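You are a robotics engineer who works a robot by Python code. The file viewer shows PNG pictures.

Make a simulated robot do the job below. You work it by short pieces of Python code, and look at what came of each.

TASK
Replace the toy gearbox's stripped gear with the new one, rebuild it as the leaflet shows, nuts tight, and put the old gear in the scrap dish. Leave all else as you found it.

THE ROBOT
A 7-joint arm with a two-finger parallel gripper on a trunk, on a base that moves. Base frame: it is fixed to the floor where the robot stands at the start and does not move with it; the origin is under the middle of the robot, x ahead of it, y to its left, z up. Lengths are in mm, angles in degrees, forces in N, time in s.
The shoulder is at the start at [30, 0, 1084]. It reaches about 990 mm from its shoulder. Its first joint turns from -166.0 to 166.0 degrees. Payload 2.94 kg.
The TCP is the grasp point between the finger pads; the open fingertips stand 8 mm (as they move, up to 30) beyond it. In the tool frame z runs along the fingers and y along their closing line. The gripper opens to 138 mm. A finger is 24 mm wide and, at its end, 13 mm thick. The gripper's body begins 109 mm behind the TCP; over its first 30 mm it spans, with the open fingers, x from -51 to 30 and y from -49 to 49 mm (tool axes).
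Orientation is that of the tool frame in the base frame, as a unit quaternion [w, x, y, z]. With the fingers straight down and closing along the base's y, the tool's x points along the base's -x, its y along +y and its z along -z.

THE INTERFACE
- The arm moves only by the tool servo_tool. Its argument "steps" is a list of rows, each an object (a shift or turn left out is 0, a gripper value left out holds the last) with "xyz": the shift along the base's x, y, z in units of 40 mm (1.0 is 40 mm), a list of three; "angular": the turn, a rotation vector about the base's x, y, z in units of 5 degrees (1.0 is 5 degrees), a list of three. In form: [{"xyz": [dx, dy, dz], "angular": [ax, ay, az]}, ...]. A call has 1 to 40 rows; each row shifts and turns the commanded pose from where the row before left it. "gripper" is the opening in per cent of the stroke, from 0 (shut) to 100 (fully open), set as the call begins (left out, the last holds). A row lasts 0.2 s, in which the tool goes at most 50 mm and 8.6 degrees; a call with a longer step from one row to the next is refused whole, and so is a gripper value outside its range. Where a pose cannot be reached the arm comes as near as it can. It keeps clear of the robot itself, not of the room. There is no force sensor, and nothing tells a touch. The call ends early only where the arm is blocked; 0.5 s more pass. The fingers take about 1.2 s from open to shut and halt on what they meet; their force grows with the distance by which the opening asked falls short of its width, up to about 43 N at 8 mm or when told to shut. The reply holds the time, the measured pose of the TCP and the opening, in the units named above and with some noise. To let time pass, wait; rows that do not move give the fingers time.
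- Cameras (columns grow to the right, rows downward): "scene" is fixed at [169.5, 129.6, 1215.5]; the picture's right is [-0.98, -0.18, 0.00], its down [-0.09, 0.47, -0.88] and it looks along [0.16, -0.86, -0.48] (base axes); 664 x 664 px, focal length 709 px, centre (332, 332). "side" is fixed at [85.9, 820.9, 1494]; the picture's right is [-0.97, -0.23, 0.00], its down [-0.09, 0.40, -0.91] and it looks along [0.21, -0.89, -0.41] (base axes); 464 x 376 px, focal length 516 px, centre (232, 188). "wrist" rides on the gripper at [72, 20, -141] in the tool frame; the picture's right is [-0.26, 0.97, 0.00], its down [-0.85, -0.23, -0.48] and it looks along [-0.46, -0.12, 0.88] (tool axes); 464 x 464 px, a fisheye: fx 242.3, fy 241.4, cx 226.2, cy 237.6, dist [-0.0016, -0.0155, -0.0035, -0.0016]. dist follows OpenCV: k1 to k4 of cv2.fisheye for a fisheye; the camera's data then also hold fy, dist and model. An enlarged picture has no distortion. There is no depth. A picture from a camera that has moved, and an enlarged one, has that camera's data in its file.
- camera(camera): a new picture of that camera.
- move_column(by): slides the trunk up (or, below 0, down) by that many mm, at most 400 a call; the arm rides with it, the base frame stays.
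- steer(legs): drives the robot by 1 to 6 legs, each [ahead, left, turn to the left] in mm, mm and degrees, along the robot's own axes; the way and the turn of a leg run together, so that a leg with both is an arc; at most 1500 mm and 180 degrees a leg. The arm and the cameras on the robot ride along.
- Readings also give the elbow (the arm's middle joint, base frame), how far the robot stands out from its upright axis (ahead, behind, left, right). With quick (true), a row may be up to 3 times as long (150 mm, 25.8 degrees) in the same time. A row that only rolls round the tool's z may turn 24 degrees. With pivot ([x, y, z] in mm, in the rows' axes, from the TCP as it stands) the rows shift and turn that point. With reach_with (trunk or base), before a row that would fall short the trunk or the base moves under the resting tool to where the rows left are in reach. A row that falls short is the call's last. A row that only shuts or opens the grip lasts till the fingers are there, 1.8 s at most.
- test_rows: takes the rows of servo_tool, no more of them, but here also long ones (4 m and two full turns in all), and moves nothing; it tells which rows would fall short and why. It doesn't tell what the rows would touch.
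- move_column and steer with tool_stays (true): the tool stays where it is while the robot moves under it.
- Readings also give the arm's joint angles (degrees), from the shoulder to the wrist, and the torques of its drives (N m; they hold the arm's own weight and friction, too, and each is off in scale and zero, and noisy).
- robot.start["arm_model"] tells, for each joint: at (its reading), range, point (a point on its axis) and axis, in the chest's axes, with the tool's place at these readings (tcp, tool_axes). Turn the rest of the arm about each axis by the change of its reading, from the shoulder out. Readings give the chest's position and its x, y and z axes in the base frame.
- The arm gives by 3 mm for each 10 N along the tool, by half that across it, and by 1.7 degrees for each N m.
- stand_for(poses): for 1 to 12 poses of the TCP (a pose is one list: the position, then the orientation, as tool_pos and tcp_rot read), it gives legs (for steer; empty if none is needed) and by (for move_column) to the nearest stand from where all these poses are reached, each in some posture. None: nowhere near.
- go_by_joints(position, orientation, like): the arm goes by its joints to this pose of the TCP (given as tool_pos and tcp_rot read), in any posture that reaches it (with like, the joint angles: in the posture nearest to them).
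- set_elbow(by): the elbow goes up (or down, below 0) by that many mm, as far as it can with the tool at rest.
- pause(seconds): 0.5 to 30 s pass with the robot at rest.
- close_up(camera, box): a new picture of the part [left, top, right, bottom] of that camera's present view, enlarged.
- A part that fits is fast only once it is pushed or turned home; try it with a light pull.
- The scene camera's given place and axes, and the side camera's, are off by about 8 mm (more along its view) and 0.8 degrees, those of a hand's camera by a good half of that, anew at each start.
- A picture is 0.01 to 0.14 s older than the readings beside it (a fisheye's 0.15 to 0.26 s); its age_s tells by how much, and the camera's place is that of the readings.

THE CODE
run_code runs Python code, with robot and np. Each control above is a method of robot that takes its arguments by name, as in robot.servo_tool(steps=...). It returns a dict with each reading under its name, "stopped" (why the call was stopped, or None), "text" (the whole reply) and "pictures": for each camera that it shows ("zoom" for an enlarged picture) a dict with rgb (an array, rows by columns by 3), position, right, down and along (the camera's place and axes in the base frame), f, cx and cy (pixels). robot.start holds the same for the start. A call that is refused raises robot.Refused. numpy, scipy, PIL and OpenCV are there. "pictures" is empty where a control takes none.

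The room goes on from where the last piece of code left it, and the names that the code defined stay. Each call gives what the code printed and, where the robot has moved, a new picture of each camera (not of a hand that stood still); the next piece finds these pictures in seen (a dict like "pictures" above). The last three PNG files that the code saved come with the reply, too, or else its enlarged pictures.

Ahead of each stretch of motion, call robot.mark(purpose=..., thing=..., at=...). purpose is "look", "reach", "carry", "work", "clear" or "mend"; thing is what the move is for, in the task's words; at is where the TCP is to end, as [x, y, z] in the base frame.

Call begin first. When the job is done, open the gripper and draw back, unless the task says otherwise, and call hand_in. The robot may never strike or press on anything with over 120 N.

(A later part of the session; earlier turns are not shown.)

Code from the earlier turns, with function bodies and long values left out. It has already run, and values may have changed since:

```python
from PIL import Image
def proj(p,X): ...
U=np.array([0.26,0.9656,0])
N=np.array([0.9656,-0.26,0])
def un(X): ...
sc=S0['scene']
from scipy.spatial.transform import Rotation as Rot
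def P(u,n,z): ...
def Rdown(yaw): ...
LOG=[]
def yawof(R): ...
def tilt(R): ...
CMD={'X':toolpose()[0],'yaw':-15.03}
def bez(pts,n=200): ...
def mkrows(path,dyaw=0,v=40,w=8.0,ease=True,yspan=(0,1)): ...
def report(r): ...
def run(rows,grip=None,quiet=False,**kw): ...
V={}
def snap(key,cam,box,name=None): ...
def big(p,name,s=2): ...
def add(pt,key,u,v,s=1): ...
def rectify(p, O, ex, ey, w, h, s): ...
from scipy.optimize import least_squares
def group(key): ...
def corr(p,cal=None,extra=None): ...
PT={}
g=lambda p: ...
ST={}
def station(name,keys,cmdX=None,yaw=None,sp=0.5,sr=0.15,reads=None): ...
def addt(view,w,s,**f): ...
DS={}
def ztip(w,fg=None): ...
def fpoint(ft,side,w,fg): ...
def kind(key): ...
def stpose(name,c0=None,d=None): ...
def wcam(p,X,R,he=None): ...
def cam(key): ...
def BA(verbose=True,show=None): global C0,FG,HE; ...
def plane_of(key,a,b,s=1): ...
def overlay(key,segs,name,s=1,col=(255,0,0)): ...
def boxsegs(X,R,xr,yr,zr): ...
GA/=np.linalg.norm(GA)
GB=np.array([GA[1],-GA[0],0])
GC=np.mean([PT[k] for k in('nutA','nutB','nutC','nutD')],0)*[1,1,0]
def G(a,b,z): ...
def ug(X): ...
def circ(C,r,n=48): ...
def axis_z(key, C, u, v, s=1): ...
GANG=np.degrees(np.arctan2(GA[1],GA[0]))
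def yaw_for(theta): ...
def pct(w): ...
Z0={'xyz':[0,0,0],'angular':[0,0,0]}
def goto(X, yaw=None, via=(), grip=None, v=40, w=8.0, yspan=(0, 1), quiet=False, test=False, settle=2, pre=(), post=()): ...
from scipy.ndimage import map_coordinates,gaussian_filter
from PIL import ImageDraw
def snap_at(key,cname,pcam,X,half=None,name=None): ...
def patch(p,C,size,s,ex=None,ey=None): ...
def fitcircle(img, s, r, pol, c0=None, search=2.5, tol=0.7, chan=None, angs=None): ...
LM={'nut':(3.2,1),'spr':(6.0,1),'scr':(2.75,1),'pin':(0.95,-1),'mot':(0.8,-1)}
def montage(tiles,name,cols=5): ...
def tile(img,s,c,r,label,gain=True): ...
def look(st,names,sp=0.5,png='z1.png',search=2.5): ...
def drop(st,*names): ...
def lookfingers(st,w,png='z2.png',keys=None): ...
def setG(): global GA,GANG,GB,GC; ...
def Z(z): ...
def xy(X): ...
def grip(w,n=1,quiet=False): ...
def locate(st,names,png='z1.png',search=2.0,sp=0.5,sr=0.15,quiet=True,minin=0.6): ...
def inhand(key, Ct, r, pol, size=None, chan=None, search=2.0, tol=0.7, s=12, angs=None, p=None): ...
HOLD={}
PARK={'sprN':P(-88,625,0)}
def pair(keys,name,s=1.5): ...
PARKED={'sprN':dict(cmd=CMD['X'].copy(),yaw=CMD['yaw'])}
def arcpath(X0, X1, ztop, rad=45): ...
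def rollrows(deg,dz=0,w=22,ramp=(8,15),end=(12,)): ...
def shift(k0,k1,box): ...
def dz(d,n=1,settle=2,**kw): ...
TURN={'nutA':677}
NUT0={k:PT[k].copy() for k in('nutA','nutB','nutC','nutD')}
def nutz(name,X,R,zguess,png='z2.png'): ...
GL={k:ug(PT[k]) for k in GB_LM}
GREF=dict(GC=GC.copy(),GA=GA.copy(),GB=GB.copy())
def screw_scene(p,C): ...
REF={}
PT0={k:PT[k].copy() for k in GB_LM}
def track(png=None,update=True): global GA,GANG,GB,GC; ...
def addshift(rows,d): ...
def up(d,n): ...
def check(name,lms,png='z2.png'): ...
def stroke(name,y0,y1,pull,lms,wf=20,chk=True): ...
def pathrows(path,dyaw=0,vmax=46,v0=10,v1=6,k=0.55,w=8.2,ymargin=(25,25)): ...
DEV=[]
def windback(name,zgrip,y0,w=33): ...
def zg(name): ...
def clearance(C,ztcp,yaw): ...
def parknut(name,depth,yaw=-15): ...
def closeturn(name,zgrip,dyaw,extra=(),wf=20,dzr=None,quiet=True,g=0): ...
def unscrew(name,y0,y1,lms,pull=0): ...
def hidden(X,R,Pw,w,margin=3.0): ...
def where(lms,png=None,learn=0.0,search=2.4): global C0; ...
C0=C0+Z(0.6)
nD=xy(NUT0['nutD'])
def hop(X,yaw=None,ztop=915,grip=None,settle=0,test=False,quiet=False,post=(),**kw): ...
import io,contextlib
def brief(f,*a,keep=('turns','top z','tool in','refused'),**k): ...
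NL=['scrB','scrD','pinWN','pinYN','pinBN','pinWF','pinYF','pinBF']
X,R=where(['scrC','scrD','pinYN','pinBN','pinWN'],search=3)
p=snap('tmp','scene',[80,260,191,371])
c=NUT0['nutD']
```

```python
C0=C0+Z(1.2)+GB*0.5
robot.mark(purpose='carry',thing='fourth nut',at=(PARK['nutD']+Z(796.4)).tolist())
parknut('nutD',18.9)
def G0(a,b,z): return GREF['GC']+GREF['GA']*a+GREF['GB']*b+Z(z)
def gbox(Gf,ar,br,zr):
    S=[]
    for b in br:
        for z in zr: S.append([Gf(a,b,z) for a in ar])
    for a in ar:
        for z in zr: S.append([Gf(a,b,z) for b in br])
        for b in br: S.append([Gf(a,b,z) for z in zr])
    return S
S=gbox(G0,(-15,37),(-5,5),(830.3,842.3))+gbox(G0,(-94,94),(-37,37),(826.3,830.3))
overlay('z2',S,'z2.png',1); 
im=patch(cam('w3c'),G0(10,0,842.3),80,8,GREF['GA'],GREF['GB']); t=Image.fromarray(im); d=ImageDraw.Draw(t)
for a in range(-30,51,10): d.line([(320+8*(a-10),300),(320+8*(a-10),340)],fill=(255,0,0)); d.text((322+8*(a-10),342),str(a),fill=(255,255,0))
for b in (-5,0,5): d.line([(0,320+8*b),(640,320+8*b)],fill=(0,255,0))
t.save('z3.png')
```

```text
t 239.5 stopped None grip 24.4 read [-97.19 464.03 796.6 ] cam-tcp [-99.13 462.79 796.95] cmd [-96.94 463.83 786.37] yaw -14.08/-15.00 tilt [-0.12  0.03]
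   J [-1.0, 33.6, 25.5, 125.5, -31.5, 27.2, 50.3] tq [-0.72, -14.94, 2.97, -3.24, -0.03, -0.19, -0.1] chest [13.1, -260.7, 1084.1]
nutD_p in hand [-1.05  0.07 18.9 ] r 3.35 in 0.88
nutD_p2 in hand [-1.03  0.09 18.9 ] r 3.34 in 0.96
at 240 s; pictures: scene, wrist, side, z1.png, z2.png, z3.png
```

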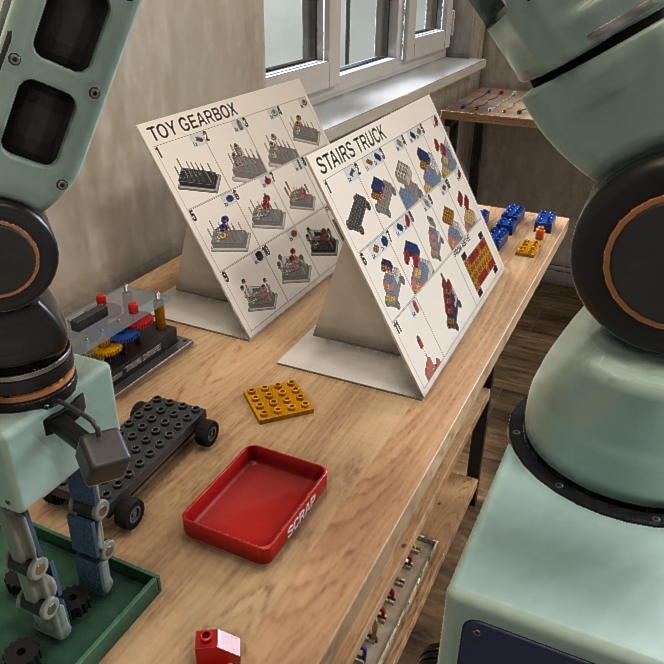

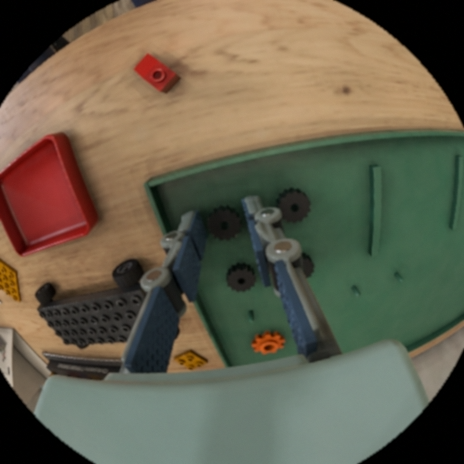

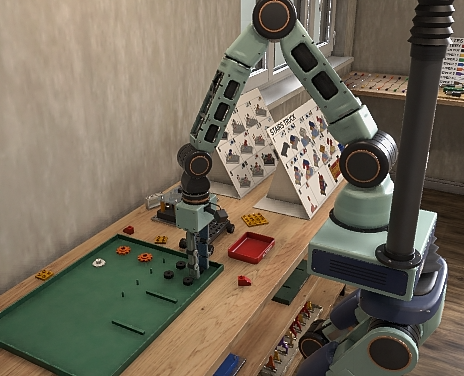

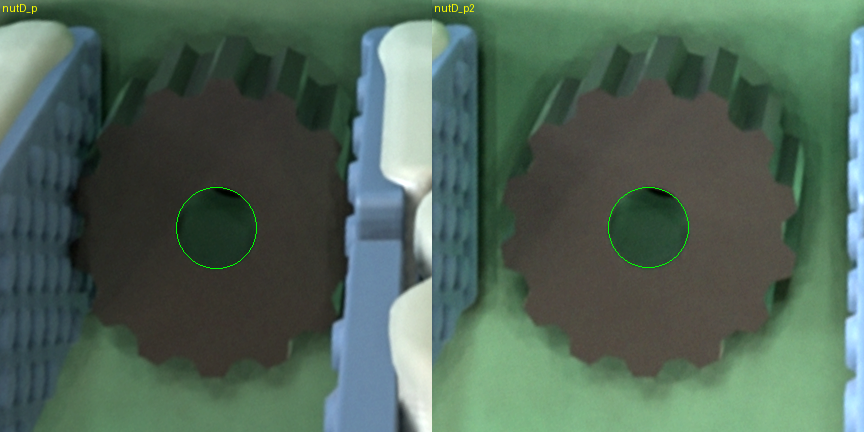

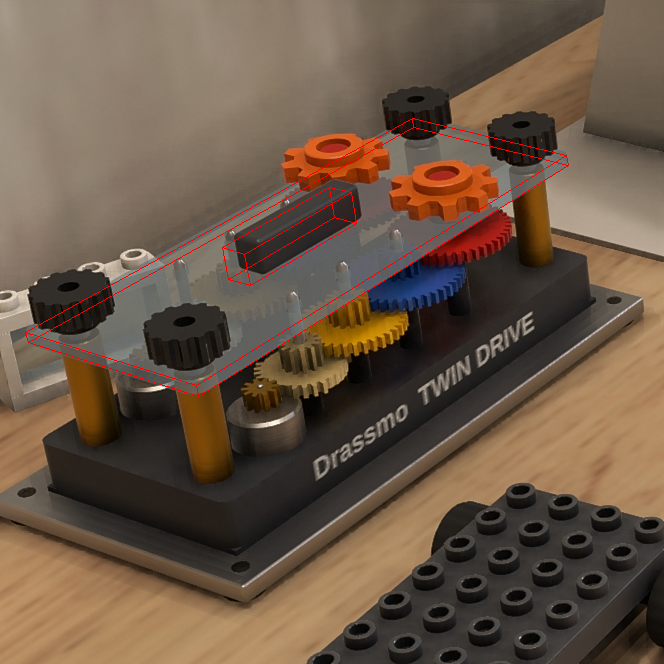

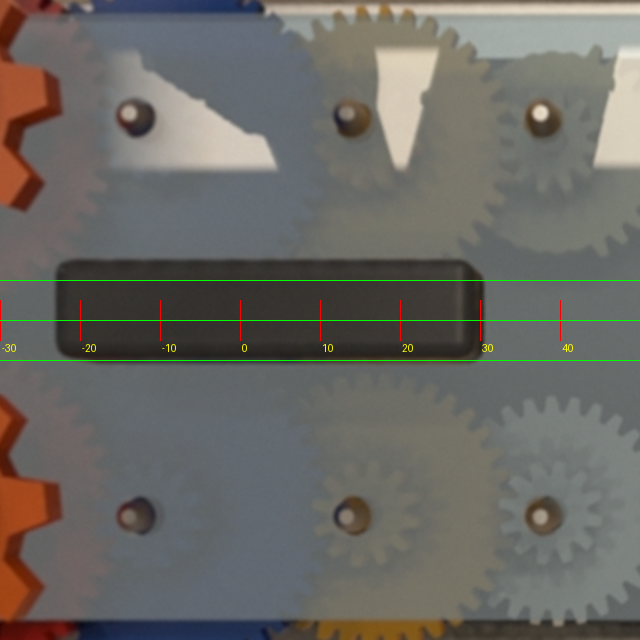

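```python
Xk,Rk=CMD['X']+C0,Rdown(CMD['yaw']+0.7)
p=snap('rails','wrist',[350,130,464,290]); pk=wcam(p,Xk,Rk)
ps=snap('rails_s','side',[100,275,190,348]); cs=corr(ps)
def top(pc,z,u0,u1,n0,n1,s=3):
    im=rectify(pc,P(u0,n0,z),U,N,u1-u0,n1-n0,s); t=Image.fromarray(np.clip(im*1.5,0,255).astype(np.uint8)); d=ImageDraw.Draw(t)
    for u in range(int(np.ceil(u0/20))*20,u1,20): d.line([((u-u0)*s,0),((u-u0)*s,8)],fill=(255,255,0)); d.text(((u-u0)*s+2,8),str(u),fill=(255,255,0))
    for n in range(int(np.ceil(n0/20))*20,n1,20): d.line([(0,(n-n0)*s),(8,(n-n0)*s)],fill=(255,255,0)); d.text((10,(n-n0)*s-5),str(n),fill=(255,255,0))
    return t
montage([top(pk,771,0,200,420,560),top(cs,771,0,200,420,560)],'z1.png',1)
tl=[]
for k in ('w3c','w1A','s4full','s7full'):
    im=patch(cam(k),G0(3,0,842.3),70,6,GREF['GA'],GREF['GB'])[120:300]; t=Image.fromarray(np.clip(im*1.3,0,255).astype(np.uint8)); d=ImageDraw.Draw(t)
    d.rectangle([210-26*6,90-36,210+26*6,90+36],outline=(0,255,0)); d.text((2,2),k,fill=(255,255,0)); tl.append(t)
montage(tl,'z2.png',2)
```

```text
at 240 s; pictures: z1.png, z2.png
```

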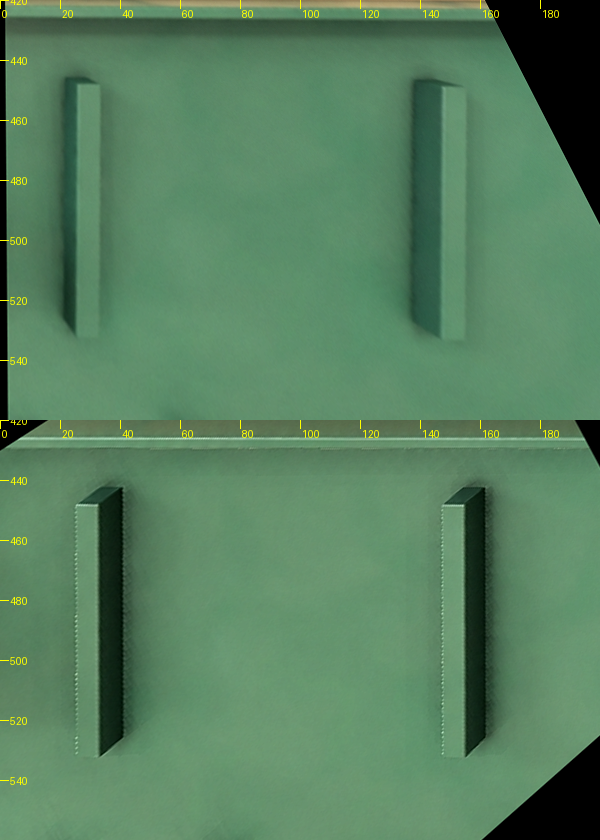

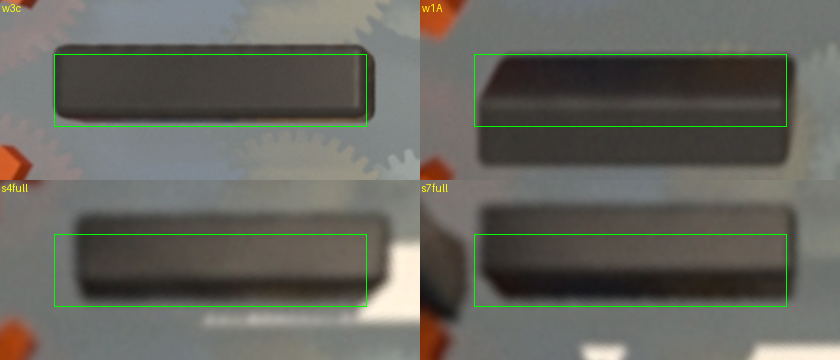

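```python
zh=854.3; a0=8
tl=[]
for k in ('w3c','w1A','s4full','s7full','z2','zs1'):
    im=patch(cam(k),G0(a0,0,zh),70,6,GREF['GA'],GREF['GB'])[120:300]; t=Image.fromarray(np.clip(im*1.5,0,255).astype(np.uint8)); d=ImageDraw.Draw(t)
    d.rectangle([210-24*6,90-30,210+24*6,90+30],outline=(0,255,0)); d.text((2,2),k,fill=(255,255,0)); tl.append(t)
montage(tl,'z2.png',2)
p=snap('tmp','side',[160,170,222,232],'z1.png')
```

```text
at 240 s; pictures: z2.png, z1.png
```

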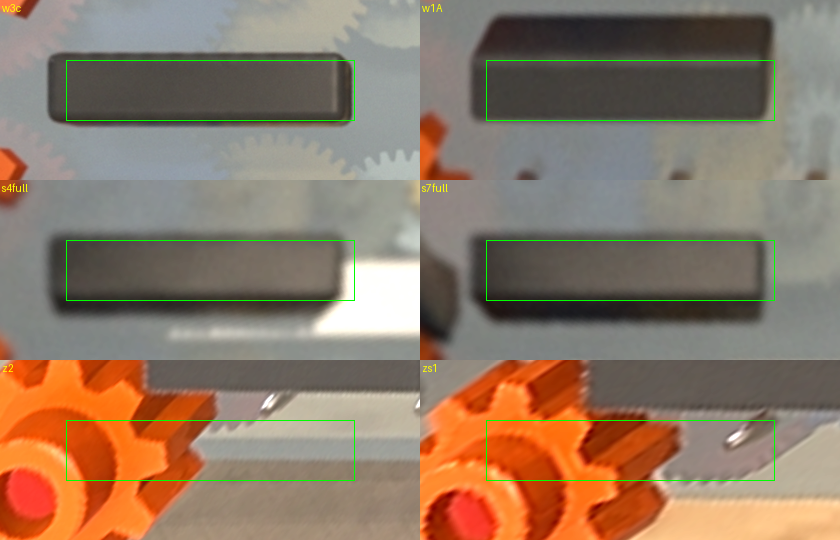

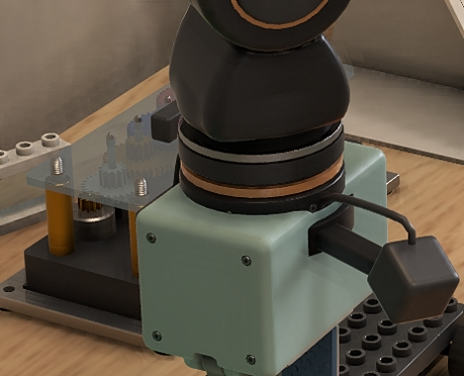

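```python
C0cal=P(1.17,1.59,-0.17); print('C0 now',un(C0))
OLD={s for s in ST if s[0]=='s'}
def stpose(name,c0=None,d=None):
    if c0 is None: c0=C0cal if name in OLD else C0
    d=DS.get(name,np.zeros(6)) if d is None else d; s=ST[name]
    return s['X']+c0+d[:3],Rot.from_rotvec(d[3:],degrees=True)*Rdown(s['yaw'])
zh=844.3; a0=5
tl=[]
for k in ('w3c','w1A','s4full','s7full','z2','zs1'):
    im=patch(cam(k),G0(a0,0,zh),70,6,GREF['GA'],GREF['GB'])[120:300]; t=Image.fromarray(np.clip(im*1.5,0,255).astype(np.uint8)); d=ImageDraw.Draw(t)
    d.rectangle([210-24*6,90-30,210+24*6,90+30],outline=(0,255,0)); d.text((2,2),k,fill=(255,255,0)); tl.append(t)
montage(tl,'z2.png',2)
```

```text
C0 now [-0.06  1.16  9.88]
at 240 s; pictures: z2.png
```

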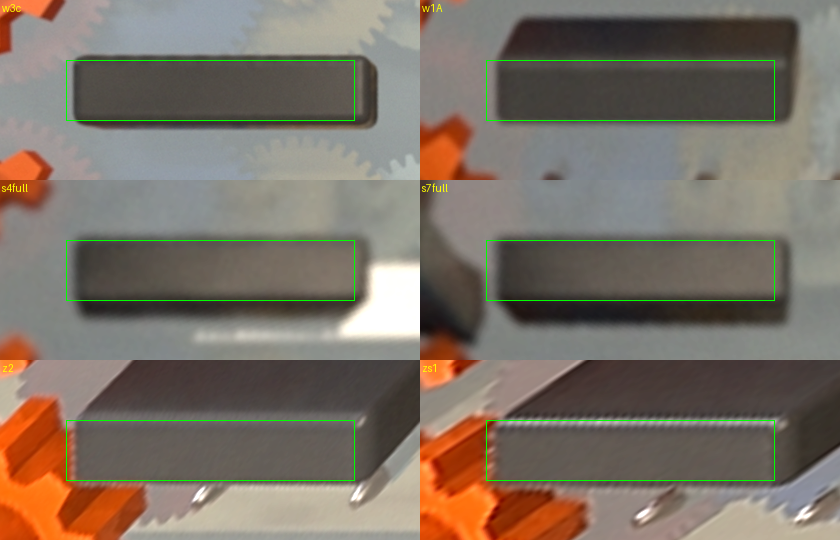

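```python
CMD['yaw']+=0.8
track()
robot.mark(purpose='reach',thing='gearbox lid',at=G(2,0,863.8).tolist())
r=hop(G(2,0,884),yaw_for(90),ztop=915,settle=2,v1=8)
NL=['scrA','scrB','scrC','scrD','pinWN','pinYN','pinBN','pinWF','pinYF','pinBF','motN','motF']
LM['mot']=(0.55,-1)
X,R=where(['scrB','scrA','pinWN','pinYN','pinBN','pinWF','pinYF','pinBF','motN','motF'],'z1.png',learn=1)
tl=[]
def axis_fit(name,C,r,pol,size=12,search=2.0,chan=None,s=12,tol=0.6):
    X,R=stpose('k'); p=wcam(snap_at('tmp','wrist',wcam(V['w3'],X,R),C),X,R); img=patch(p,C,size,s)
    c,rr,inl=fitcircle(img,s,r,pol,search=search,tol=tol,chan=chan); Q=C+GA*c[0]+GB*c[1]; o=p['position']; d=Q-o
    t=(xy(C)-xy(o))@xy(d)/(xy(d)@xy(d)); Q2=o+t*d
    print(name,'off',c,'r %.2f in %.2f'%(rr,inl),'z on axis %.2f miss %.2f slope %.2f'%(Q2[2],np.linalg.norm(xy(Q2-C)),np.linalg.norm(xy(d))/abs(d[2])),'hidden' if hidden(X,R,C,LOG[-1][8]) else '')
    return tile(img,s,c,rr,name)
for n in 'ABCD': tl.append(axis_fit('tip'+n,xy(NUT0['nut'+n])+Z(840.5),1.8,-1))
for n in 'NF': tl.append(axis_fit('red'+n,G(-39,-25 if n=='N' else 25,843),4.8,0,size=18))
montage(tl,'z2.png',6)
```

```text
no scrB 0.4027777777777778
gearbox shift u,n [-0.13 -0.11] turn 0.34 res [-1.4  1.4 -7.3  7.3]
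t 244.1 stopped None grip 32.6 read [-381.59  688.18  883.3 ] cam-tcp [-379.46  688.76  884.7 ] cmd [-379.65  687.67  874.12] yaw -105.41/-105.19 tilt [-0.06  0.22]
   J [17.4, 45.2, 7.5, 77.3, -6.2, 58.0, 81.6] tq [-0.76, -22.33, 2.09, -6.64, -0.01, -0.13, -0.06] chest [13.1, -260.7, 1084.0]
k tool in gearbox frame [  1.49  -0.78 884.16] dev [-0.51 -0.78  0.16] rot [0.18 0.09 0.46] n 8 rms 5.79 [('pinYN', [-14.8, -9.9]), ('pinYF', [6.7, -13.3])]
tipA off [-0.08  0.2 ] r 1.86 in 1.00 z on axis 839.66 miss 0.03 slope 0.26 
tipB off [-0.09 -0.06] r 1.83 in 1.00 z on axis 838.80 miss 0.03 slope 0.06 
tipC off [ 1.07 -1.92] r 1.78 in 0.39 z on axis 839.99 miss 2.15 slope 0.90 
tipD off [ 0.59 -0.62] r 1.57 in 0.29 z on axis 839.80 miss 0.61 slope 0.86 hidden
redN off [0.02 0.16] r 4.75 in 0.78 z on axis 842.88 miss 0.14 slope 0.68 hidden
redF off [-1.49  2.44] r 4.64 in 0.42 z on axis 845.56 miss 2.35 slope 0.64 hidden
at 244 s; pictures: scene, wrist, side, z1.png, z2.png
```

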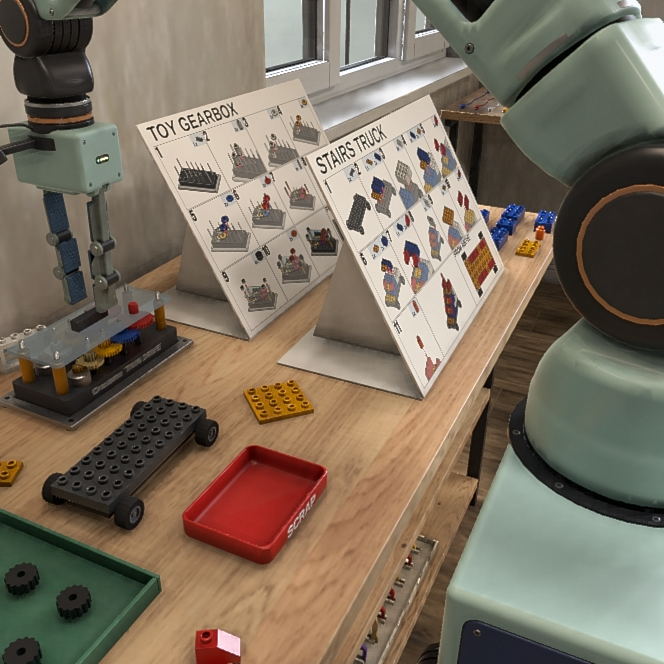

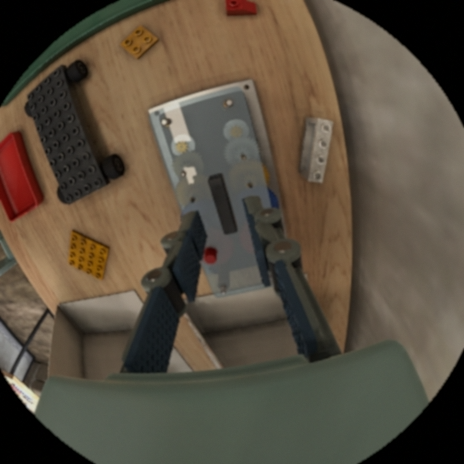

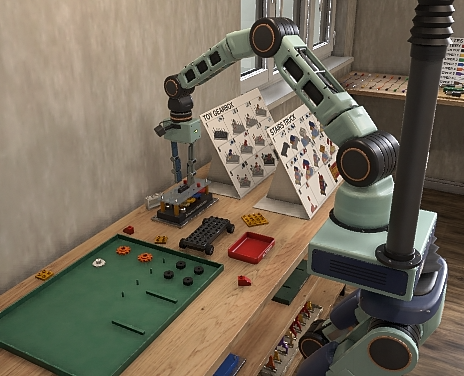

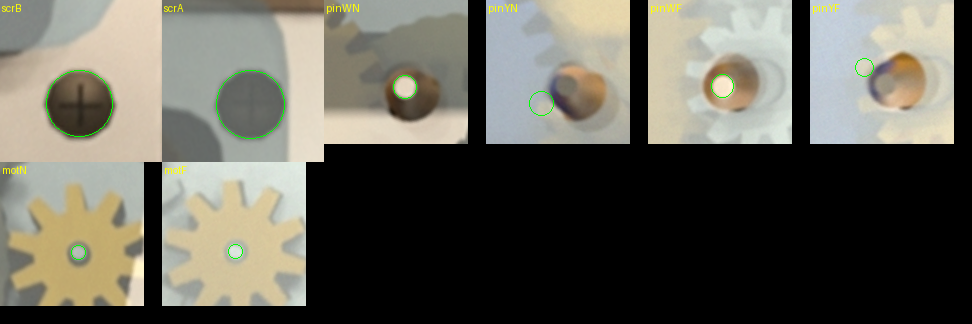

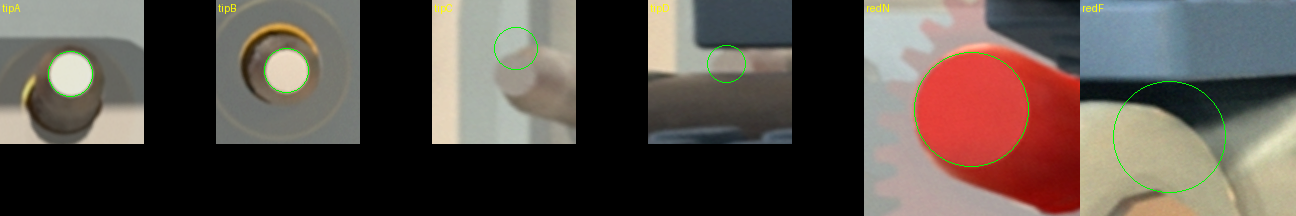

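```python
for n in 'ABCD': GL['tip'+n]=np.r_[GL['nut'+n][:2],840.1]
GL['redN']=np.r_[GL['sprN'][:2],842.7]; GL['redF']=np.r_[GL['sprF'][:2],842.7]
LM.update(tip=(1.83,0),red=(4.75,0))
def track(png=None,quiet=False):
    global GA,GB,GC,GANG
    A=[];B=[];tl=[]
    for n in REF:
        p=snap_at('tr','scene',corr(sc),PT[n]); Xn,inl,t=screw_scene(p,PT[n]); tl.append(t)
        if inl>0.55: A.append(PT0[n]); B.append(PT0[n]+Xn-REF[n])
    if png: montage(tl,png)
    if len(A)<3: print('track: screws hidden, kept'); return
    A=np.array(A);B=np.array(B); c=GREF['GC']
    def res(x):
        e=Rot.from_euler('z',x[2],degrees=True).apply(A-c)+c+[x[0],x[1],0]-B
        return np.r_[e@sc['right']/0.06,e@np.cross([0,0,1],sc['right'])/0.15]
    s=least_squares(res,np.zeros(3)); x=s.x; Rz=Rot.from_euler('z',x[2],degrees=True)
    if np.abs(s.fun).max()>3: print('track: bad fit, kept',s.fun); return
    GC=c+[x[0],x[1],0]; GA=Rz.apply(GREF['GA']); GB=Rz.apply(GREF['GB']); GANG=np.degrees(np.arctan2(GA[1],GA[0]))
    for k in GL: PT[k]=G(*GL[k])
    for k in NUT0: NUT0[k]=G(*GL[k])
    print('gearbox shift u,n',un(np.r_[x[:2],0])[:2],'turn %.2f'%x[2])
def where(lms,png=None,learn=0.0,search=2.4,extra_hidden=None):
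    global C0
    st='k'; DS.pop(st,None); station(st,[]); X,R=stpose(st); w=LOG[-1][8]
    vis=[n for n in lms if not hidden(X,R,PT[n],w,2.0)]; pc=wcam(V['w3'],X,R)
    P_={n:snap_at('tmp','wrist',pc,PT[n]) for n in vis}; d=np.zeros(6); ob={}
    def err(d,names): 
        X,R=stpose(st,d=d); return np.array([proj(wcam(P_[n],X,R),PT[n])[0]-ob[n] for n in names]).reshape(-1,2)
    prior=np.r_[1.2,1.2,1.2,.2,.2,.5]
    def fit(names,d0): return least_squares(lambda d: np.r_[err(d,names).ravel()/.4,d/prior],d0).x
    for pas in (0,1):
        X,R=stpose(st,d=d); ob={}; tiles={}
        for n in vis:
            p=wcam(P_[n],X,R); r0,pol=LM[n[:3]]; img=patch(p,PT[n],max(12,2*r0+8),12)
            if pas==1 and n[:3]=='pin': pol=0
            c,rr,inl=fitcircle(img,12,r0,pol,search=search if pas==0 else 0.4,tol=min(0.6,r0*.45))
            if inl>=0.6 and abs(rr-r0)<max(0.15,0.07*r0): ob[n]=proj(p,PT[n]+GA*c[0]+GB*c[1])[0]
            tiles[n]=(img,c,rr)
        names=list(ob); best=(-1,None,None)
        import itertools
        for sub in (itertools.combinations(names,2) if pas==0 else [None]):
            if sub is None: dd=d; th=2.0
            else:
                J=np.stack([(err(np.eye(6)[i]*.1,sub)-err(np.zeros(6),sub)).ravel()/.1/.4 for i in range(6)],1)
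                dd=-np.linalg.solve(J.T@J+np.diag(1/prior**2),J.T@err(np.zeros(6),sub).ravel()/.4); th=3.0
            e=np.linalg.norm(err(dd,names),axis=1); sco=np.sum(np.maximum(0,1-(e/th/1.5)**2))-0.02*np.sum((dd/prior)**2)
            if sco>best[0]: best=(sco,dd,[n for n,x in zip(names,e) if x<th*1.5])
        good=best[2] or []
        if len(good)<2: print('where: too few landmarks'); DS[st]=np.zeros(6); return stpose(st)
        d=fit(good,best[1])
        for it in range(3):
            e=np.linalg.norm(err(d,good),axis=1)
            if e.max()>1.2 and len(good)>3: good.pop(int(e.argmax())); d=fit(good,d)
    DS[st]=d; X,R=stpose(st); e=err(d,good)
    J=np.stack([(err(d+np.eye(6)[i]*.1,good)-e).ravel()/.1/.3 for i in range(6)],1); sdv=np.sqrt(np.diag(np.linalg.inv(J.T@J+np.diag(1/prior**2))))
    if png: montage([tile(t[0],12,t[1],t[2],n+('' if n in good else ' X')) for n,t in tiles.items()],png,7)
    print('tool in gb',ug(X),'dev',np.array([d[:3]@GA,d[:3]@GB,d[2]]),'rot',np.array([d[3:]@GA,d[3:]@GB,d[5]]),'n %d/%d rms %.2f sd'%(len(good),len(vis),np.sqrt((e**2).mean())),sdv[:3])
    DEV.append((LOG[-1][0],CMD['yaw'],un(C0+d[:3]))); dd=d[:3].copy(); C0=C0+learn*dd; DS[st][:3]-=learn*dd
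    return X,R
track()
ALL=['scrA','scrB','scrC','scrD','pinWN','pinYN','pinBN','pinWF','pinYF','pinBF','motN','motF','tipA','tipB','tipC','tipD','redN','redF']
X,R=where(ALL,'z1.png',learn=1)
```

```text
gearbox shift u,n [0.26 0.72] turn -0.40
tool in gb [  1.63  -0.76 884.68] dev [0.55 0.87 0.52] rot [ 0.16 -0.01 -0.26] n 9/13 rms 0.39 sd [0.05 0.04 0.07]
at 244 s; pictures: z1.png
```

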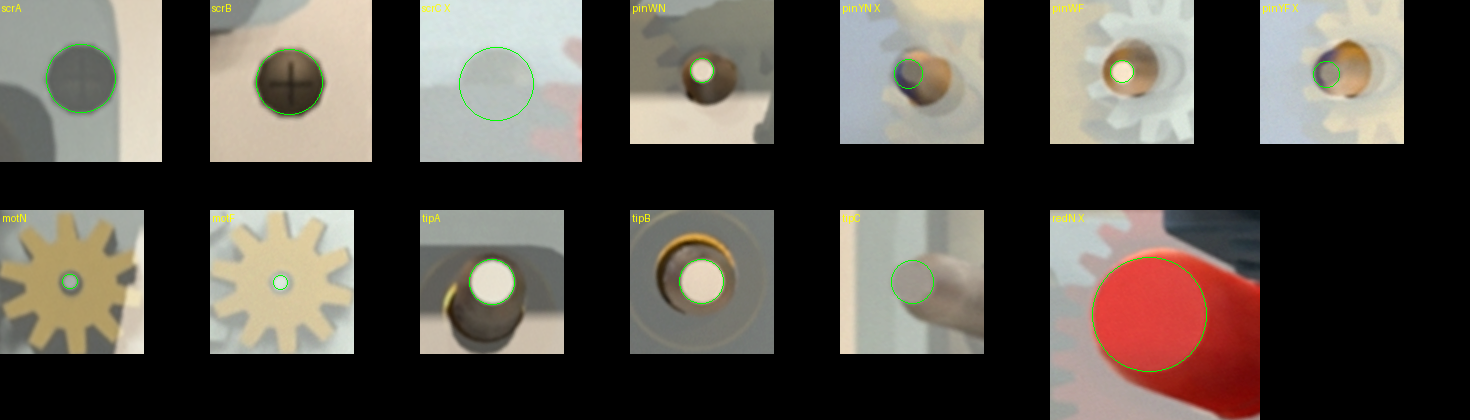

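```python
CMD['yaw']+=DS['k'][5]
r=goto(G(2,0,863.8),yaw_for(90),grip=pct(21),v=10,settle=0,quiet=True)
r=grip(0,3)
X,R=where(ALL)
HOLD['lid']=dict(g=ug(X),X=X,R=R,yaw=yawof(R)-GANG,cmdg=ug(CMD['X']+C0))
snap('lid0a','wrist',[135,65,275,205]); snap('lid0b','wrist',[180,160,270,250]); snap('lid0c','wrist',[185,230,285,330]); snap('lid0s','scene',[0,260,200,440])
pair(['lid0a','lid0b'],'z1.png',1.3)
```

```text
t 246.3 stopped None grip 11.9 read [-379.16  688.76  863.4 ] cam-tcp [-378.31  688.71  863.25] cmd [-379.29  688.43  853.24] yaw -105.91/-105.93 tilt [0.01 0.14]
   J [18.0, 46.9, 8.4, 78.1, -7.4, 55.6, 82.9] tq [-0.66, -22.56, 2.0, -6.79, 0.07, -0.03, 0.0] chest [13.2, -260.7, 1084.0]
tool in gb [  1.86  -0.71 863.23] dev [-0.14 -0.71 -0.57] rot [ 0.01 -0.1   0.05] n 10/11 rms 0.40 sd [0.03 0.03 0.05]
at 246 s; pictures: scene, wrist, side, z1.png
```

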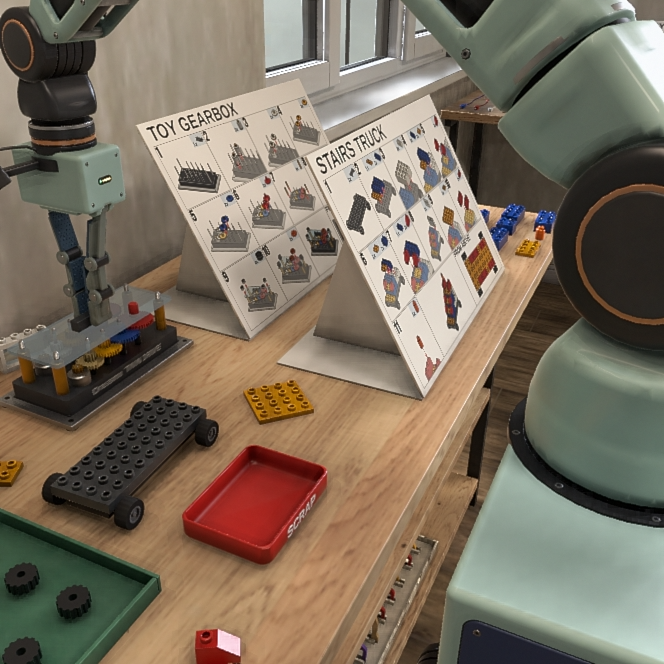

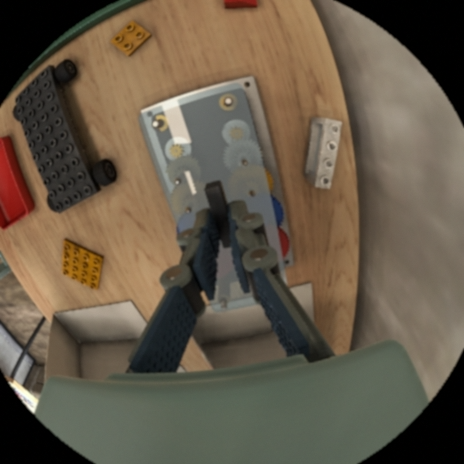

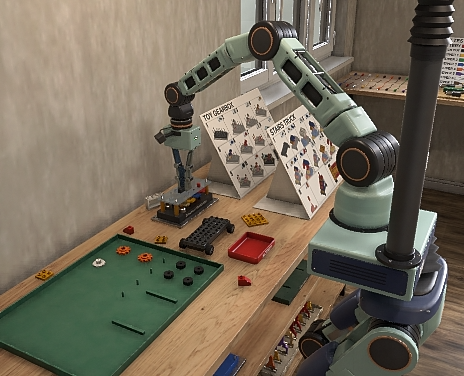

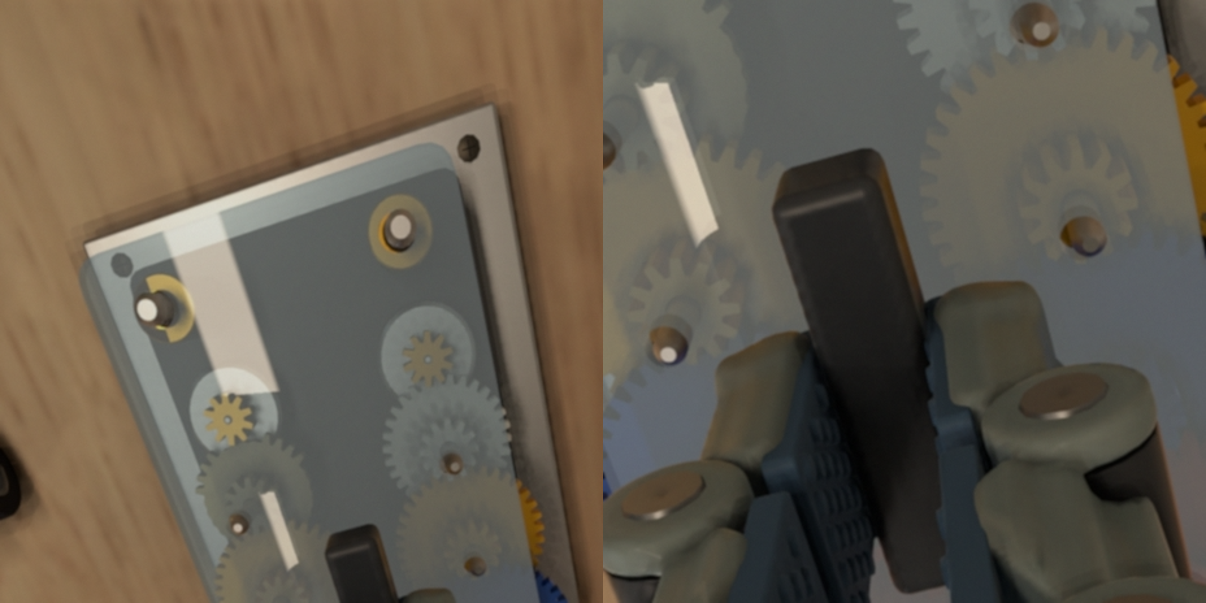

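```python
robot.mark(purpose='work',thing='gearbox lid',at=G(2,0,890).tolist())
r=goto(G(2,0,890),v=4,settle=2)
X,R=where(ALL)
snap('lid1a','wrist',[135,65,275,205]); snap('lid1b','wrist',[180,160,270,250]); snap('lid1c','wrist',[185,230,285,330]); snap('lid1s','scene',[0,250,200,450],'z1.png')
print('handle shift in hand',shift('lid0b','lid1b',(120,105,230,200)))
```

```text
t 248.7 stopped None grip 11.9 read [-379.21  688.16  889.8 ] cam-tcp [-378.39  689.34  890.33] cmd [-379.29  688.43  879.44] yaw -105.97/-105.93 tilt [-0.05  0.19]
   J [17.9, 44.8, 8.4, 77.1, -6.9, 58.7, 82.5] tq [-0.97, -22.63, 2.14, -7.35, 0.16, -0.11, -0.06] chest [13.1, -260.7, 1084.0]
tool in gb [  1.92  -0.33 889.42] dev [-0.08 -0.33 -0.58] rot [ 0.03 -0.1   0.04] n 11/11 rms 0.32 sd [0.05 0.04 0.06]
handle shift in hand [0.19 0.06 0.98]
at 249 s; pictures: scene, wrist, side, z1.png
```

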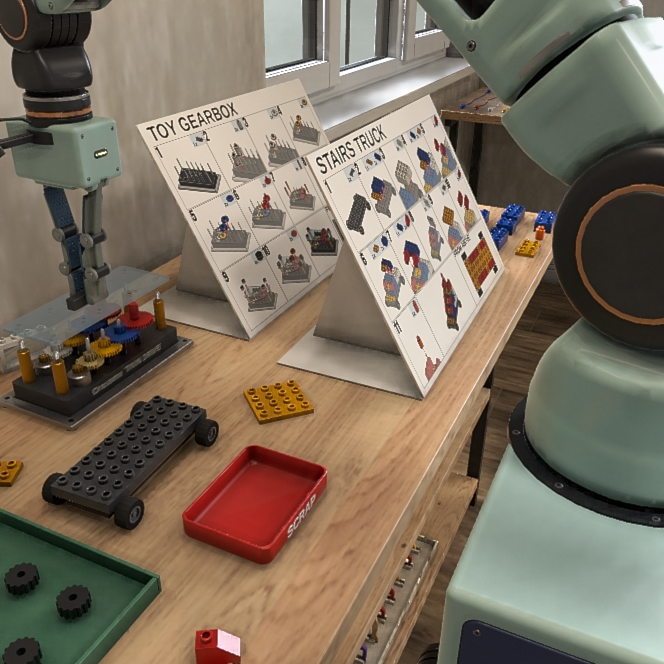

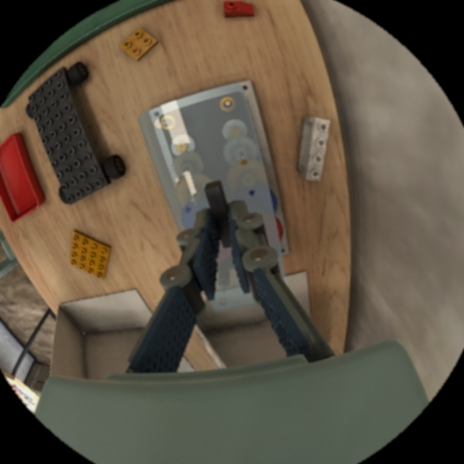

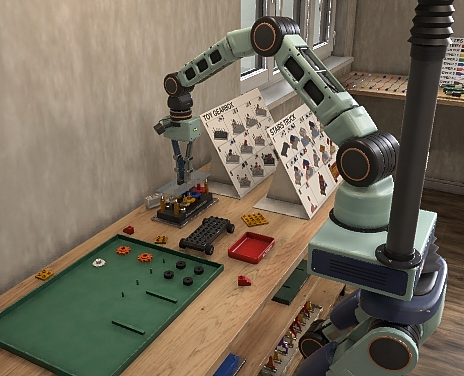

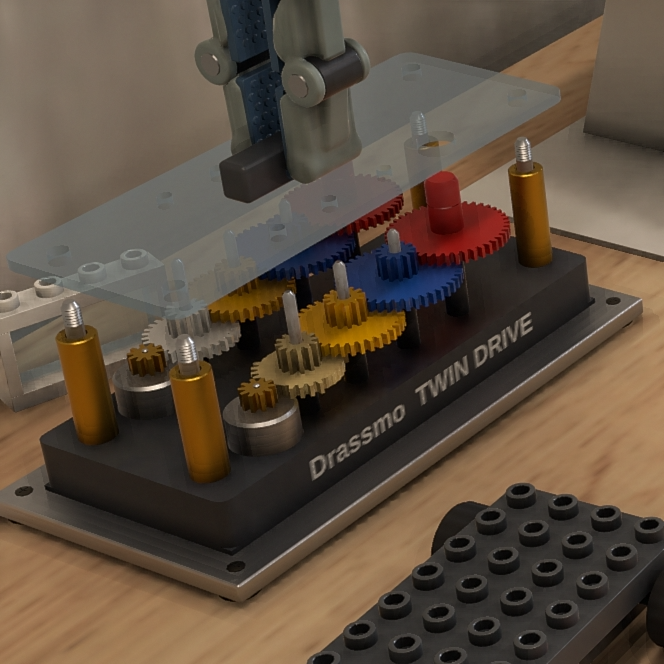

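```python
C0=C0+0.7*DS['k'][:3]
PARK['lid']=P(92,490,0)
robot.mark(purpose='carry',thing='gearbox lid',at=(PARK['lid']+Z(807.3)).tolist())
r=hop(PARK['lid']+Z(807.3),ztop=915,v0=8,v1=3.5,k=0.5,settle=1)
snap('lid2b','wrist',[180,160,270,250]); print('handle shift in hand',shift('lid0b','lid2b',(120,105,230,200)))
robot.mark(purpose='clear',thing='gearbox lid',at=(PARK['lid']+Z(807.3)).tolist())
r=grip(24,3)
snap('lid3b','wrist',[180,160,270,250]); print('handle shift after release',shift('lid0b','lid3b',(120,105,230,200)))
PARKED['lid']=dict(X=CMD['X']+C0,yaw=CMD['yaw'])
track()
snap('g1','scene',[55,290,166,401],'z1.png'); snap('g2','side',[163,185,213,235],'z2.png')
```

```text
t 252.9 stopped None grip 11.9 read [ 91.87 490.79 806.4 ] cam-tcp [ 92.68 489.9  807.54] cmd [ 92.08 488.96 797.14] yaw -105.92/-105.93 tilt [-0.03  0.17]
   J [-32.6, 42.4, 12.4, 99.7, -13.1, 39.4, 142.9] tq [-0.55, -19.95, 2.17, -5.58, 0.12, -0.15, -0.06] chest [14.5, -260.9, 1085.8]
handle shift in hand [0.08 0.06 0.92]
t 253.9 stopped None grip 24.0 read [ 91.77 490.82 806.5 ] cam-tcp [ 92.67 489.89 807.55] cmd [ 92.08 488.96 797.14] yaw -105.93/-105.93 tilt [-0.03  0.16]
   J [-32.6, 42.4, 12.4, 99.7, -13.1, 39.4, 142.9] tq [-0.73, -19.71, 2.68, -5.33, 0.1, -0.13, -0.05] chest [14.4, -260.9, 1085.8]
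handle shift after release [ 0.16 -0.94  0.92]
gearbox shift u,n [0.27 0.73] turn -0.40
at 254 s; pictures: scene, wrist, side, z1.png, z2.png
```

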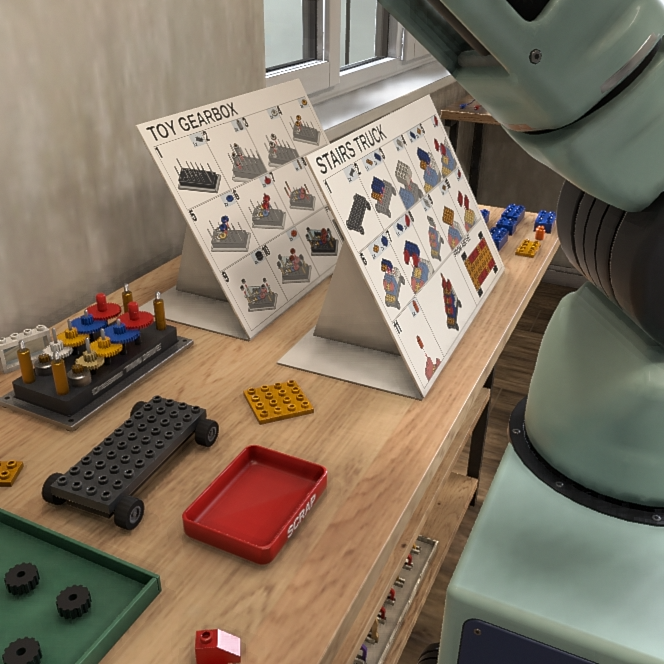

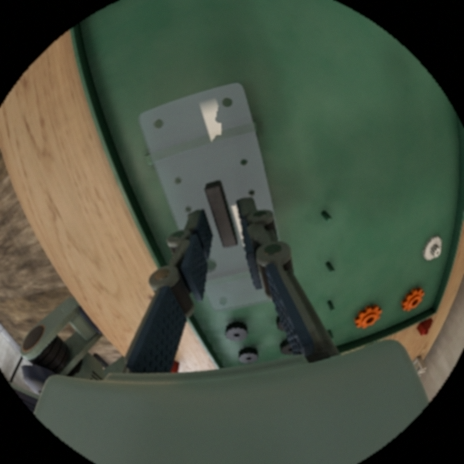

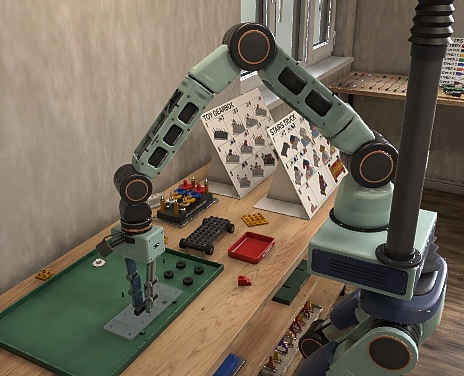

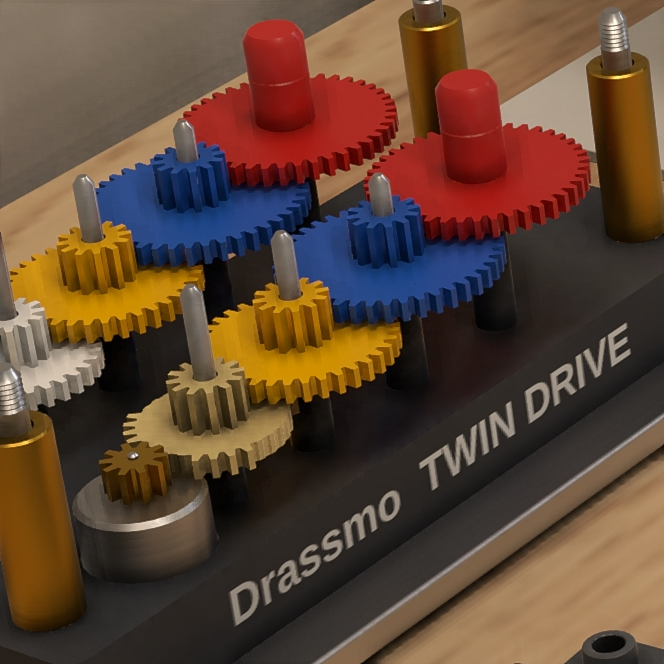

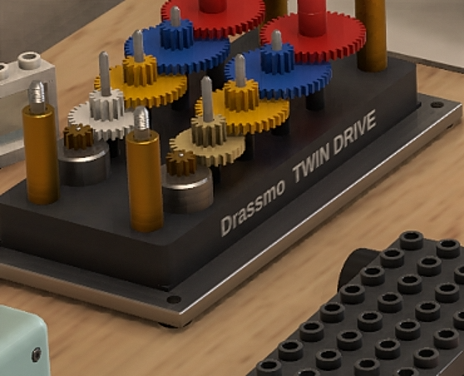

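```python
GEAR={'white':dict(a=38.9,r=16,zb=802.3),'yellow':dict(a=14.87,r=19,zb=807.3),'blue':dict(a=-12.12,r=22,zb=812.3),'red':dict(a=-39.07,r=22,zb=817.3)}
S=[]
for k,d in GEAR.items():
    c=G(d['a'],-25.05,d['zb'])
    S+=[circ(c,d['r'])[:],circ(c+Z(4),d['r'])]
    S+=[circ(c+Z(13),7)] if k!='red' else [circ(c+Z(4),6),circ(c+Z(25.4),4.75)]
p=snap('tmp','scene',[66,296,160,390])
overlay(corr(p),S,'z1.png',2,col=(0,255,255))
```

```text
at 254 s; pictures: z1.png
```

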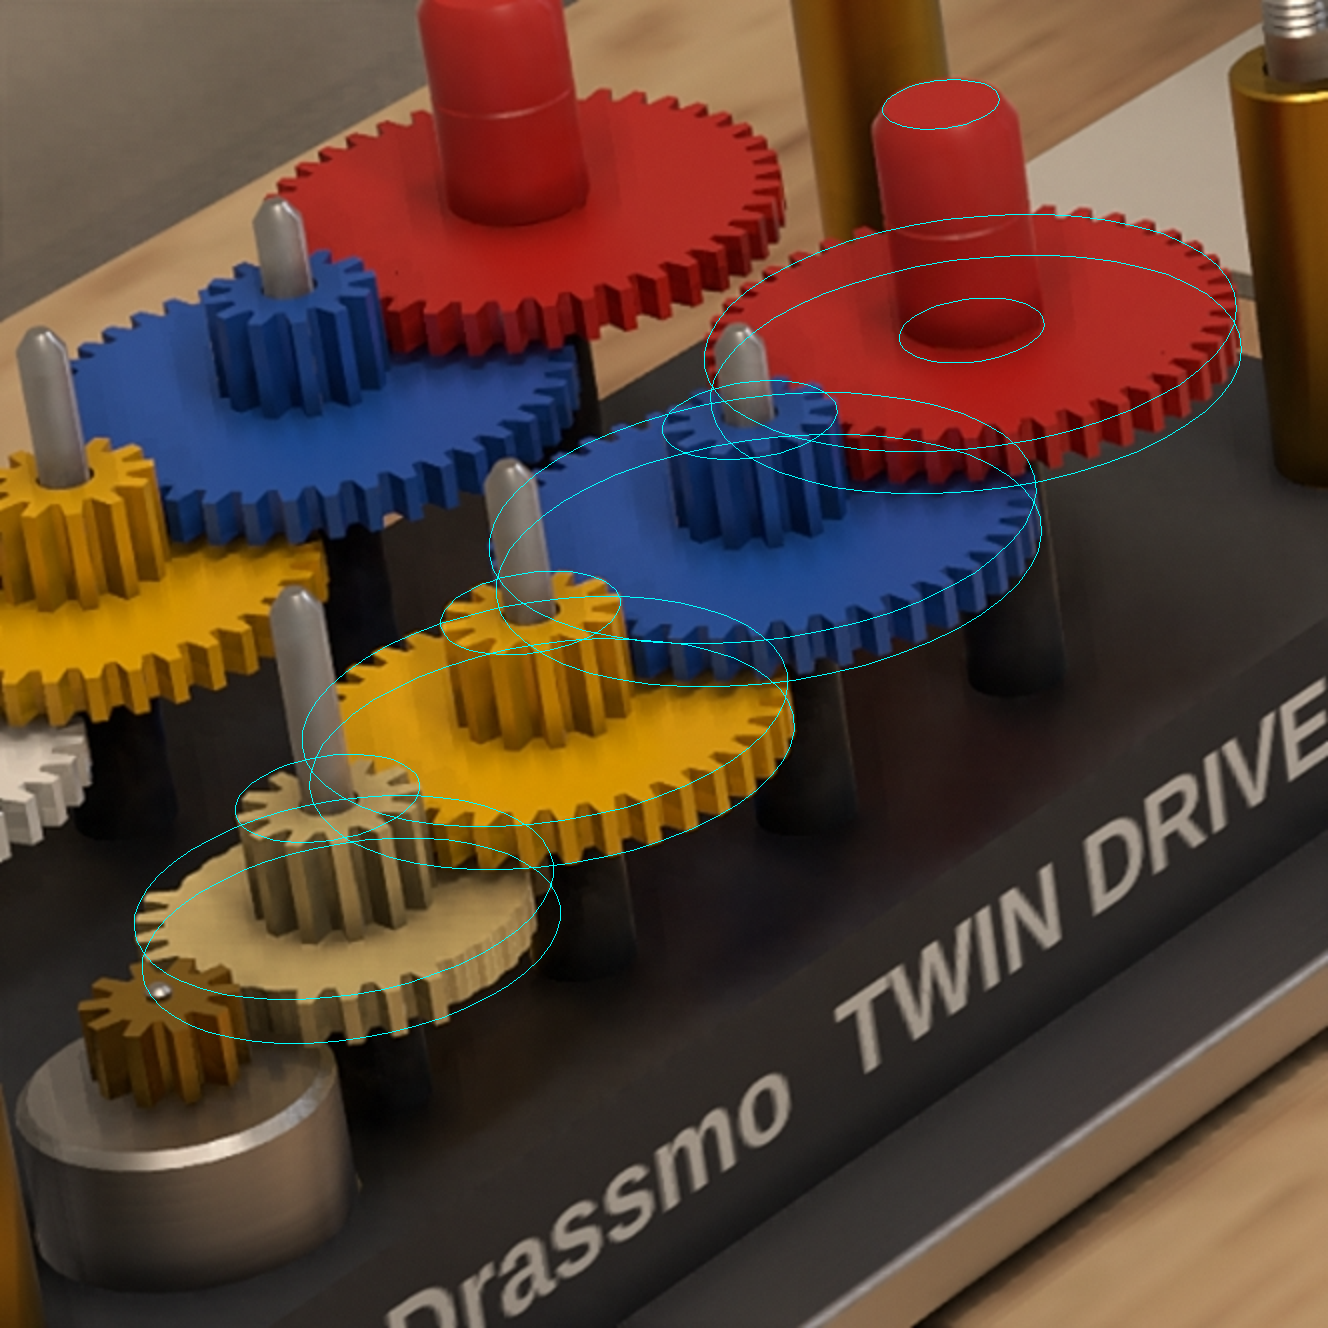

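```python
GEAR={'white':dict(a=38.9,r=16,N=30,zb=802.3,zt=815.3),'yellow':dict(a=14.87,r=19,N=36,zb=807.8,zt=820.7),'blue':dict(a=-12.12,r=22,N=42,zb=813.3,zt=825.9),'red':dict(a=-39.07,r=22,N=42,zb=818.8,zt=842.7)}
BN=-25.05
robot.mark(purpose='reach',thing='red gear',at=G(-39.07,BN,857.5).tolist())
r=hop(G(-39.07,BN,857.5),yaw_for(90),ztop=912,settle=2,v0=8)
X,R=where(ALL,'z1.png',learn=1)
def wpatch(C,size,s,st='k'):
    X,R=stpose(st); pc=wcam(V['w3'],X,R); uv=proj(pc,np.array(circ(C,size/2*1.05,16))); lo,hi=uv.min(0),uv.max(0); c=(lo+hi)/2; h=max(39,(hi-lo).max()/2); c=np.clip(c,h,464-h)
    p=wcam(snap('tmp','wrist',[c[0]-h,c[1]-h,c[0]+h,c[1]+h]),X,R); return patch(p,C,size,s)
def phase(img,s,r,Nt,angs=None,c=(0,0),chan=(1,1,1),sign=1):
    I=img.astype(float)@np.array(chan,float); H=I.shape[0]; th=np.radians(np.arange(0,360,0.5) if angs is None else angs)
    v=np.mean([map_coordinates(I,[H/2-.5+s*(c[1]+rr*np.sin(th)),H/2-.5+s*(c[0]+rr*np.cos(th))],order=1) for rr in r+np.array([-.3,0,.3])],0)
    k=int(round(360/Nt/0.5)); v=v-np.convolve(np.r_[v[:k][::-1],v,v[-k:][::-1]],np.ones(k)/k,'same')[k:-k]
    z=sign*np.mean(v*np.exp(1j*Nt*th)); return (np.degrees(np.angle(z))/Nt)%(360/Nt),abs(z)/(v.std()+1e-9)
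tl=[Image.fromarray(wpatch(G(a,BN,z),56,8)) for a,z in((-12.12,825.9),(14.87,820.7),(50,808))]
montage(tl,'z2.png',3)
```

```text
t 258.3 stopped None grip 24.0 read [-420.09  662.5   857.  ] cam-tcp [-420.34  663.96  856.89] cmd [-419.92  663.    847.34] yaw -105.92/-105.92 tilt [-0.08  0.15]
   J [21.9, 45.4, 7.1, 82.0, -6.4, 53.1, 77.8] tq [-0.72, -21.45, 1.75, -6.53, 0.08, -0.21, -0.04] chest [13.1, -262.8, 1083.7]
tool in gb [-39.51 -25.19 857.86] dev [-0.44 -0.14  0.36] rot [0.15 0.04 0.03] n 14/17 rms 0.41 sd [0.03 0.02 0.04]
at 258 s; pictures: scene, wrist, side, z1.png, z2.png
```

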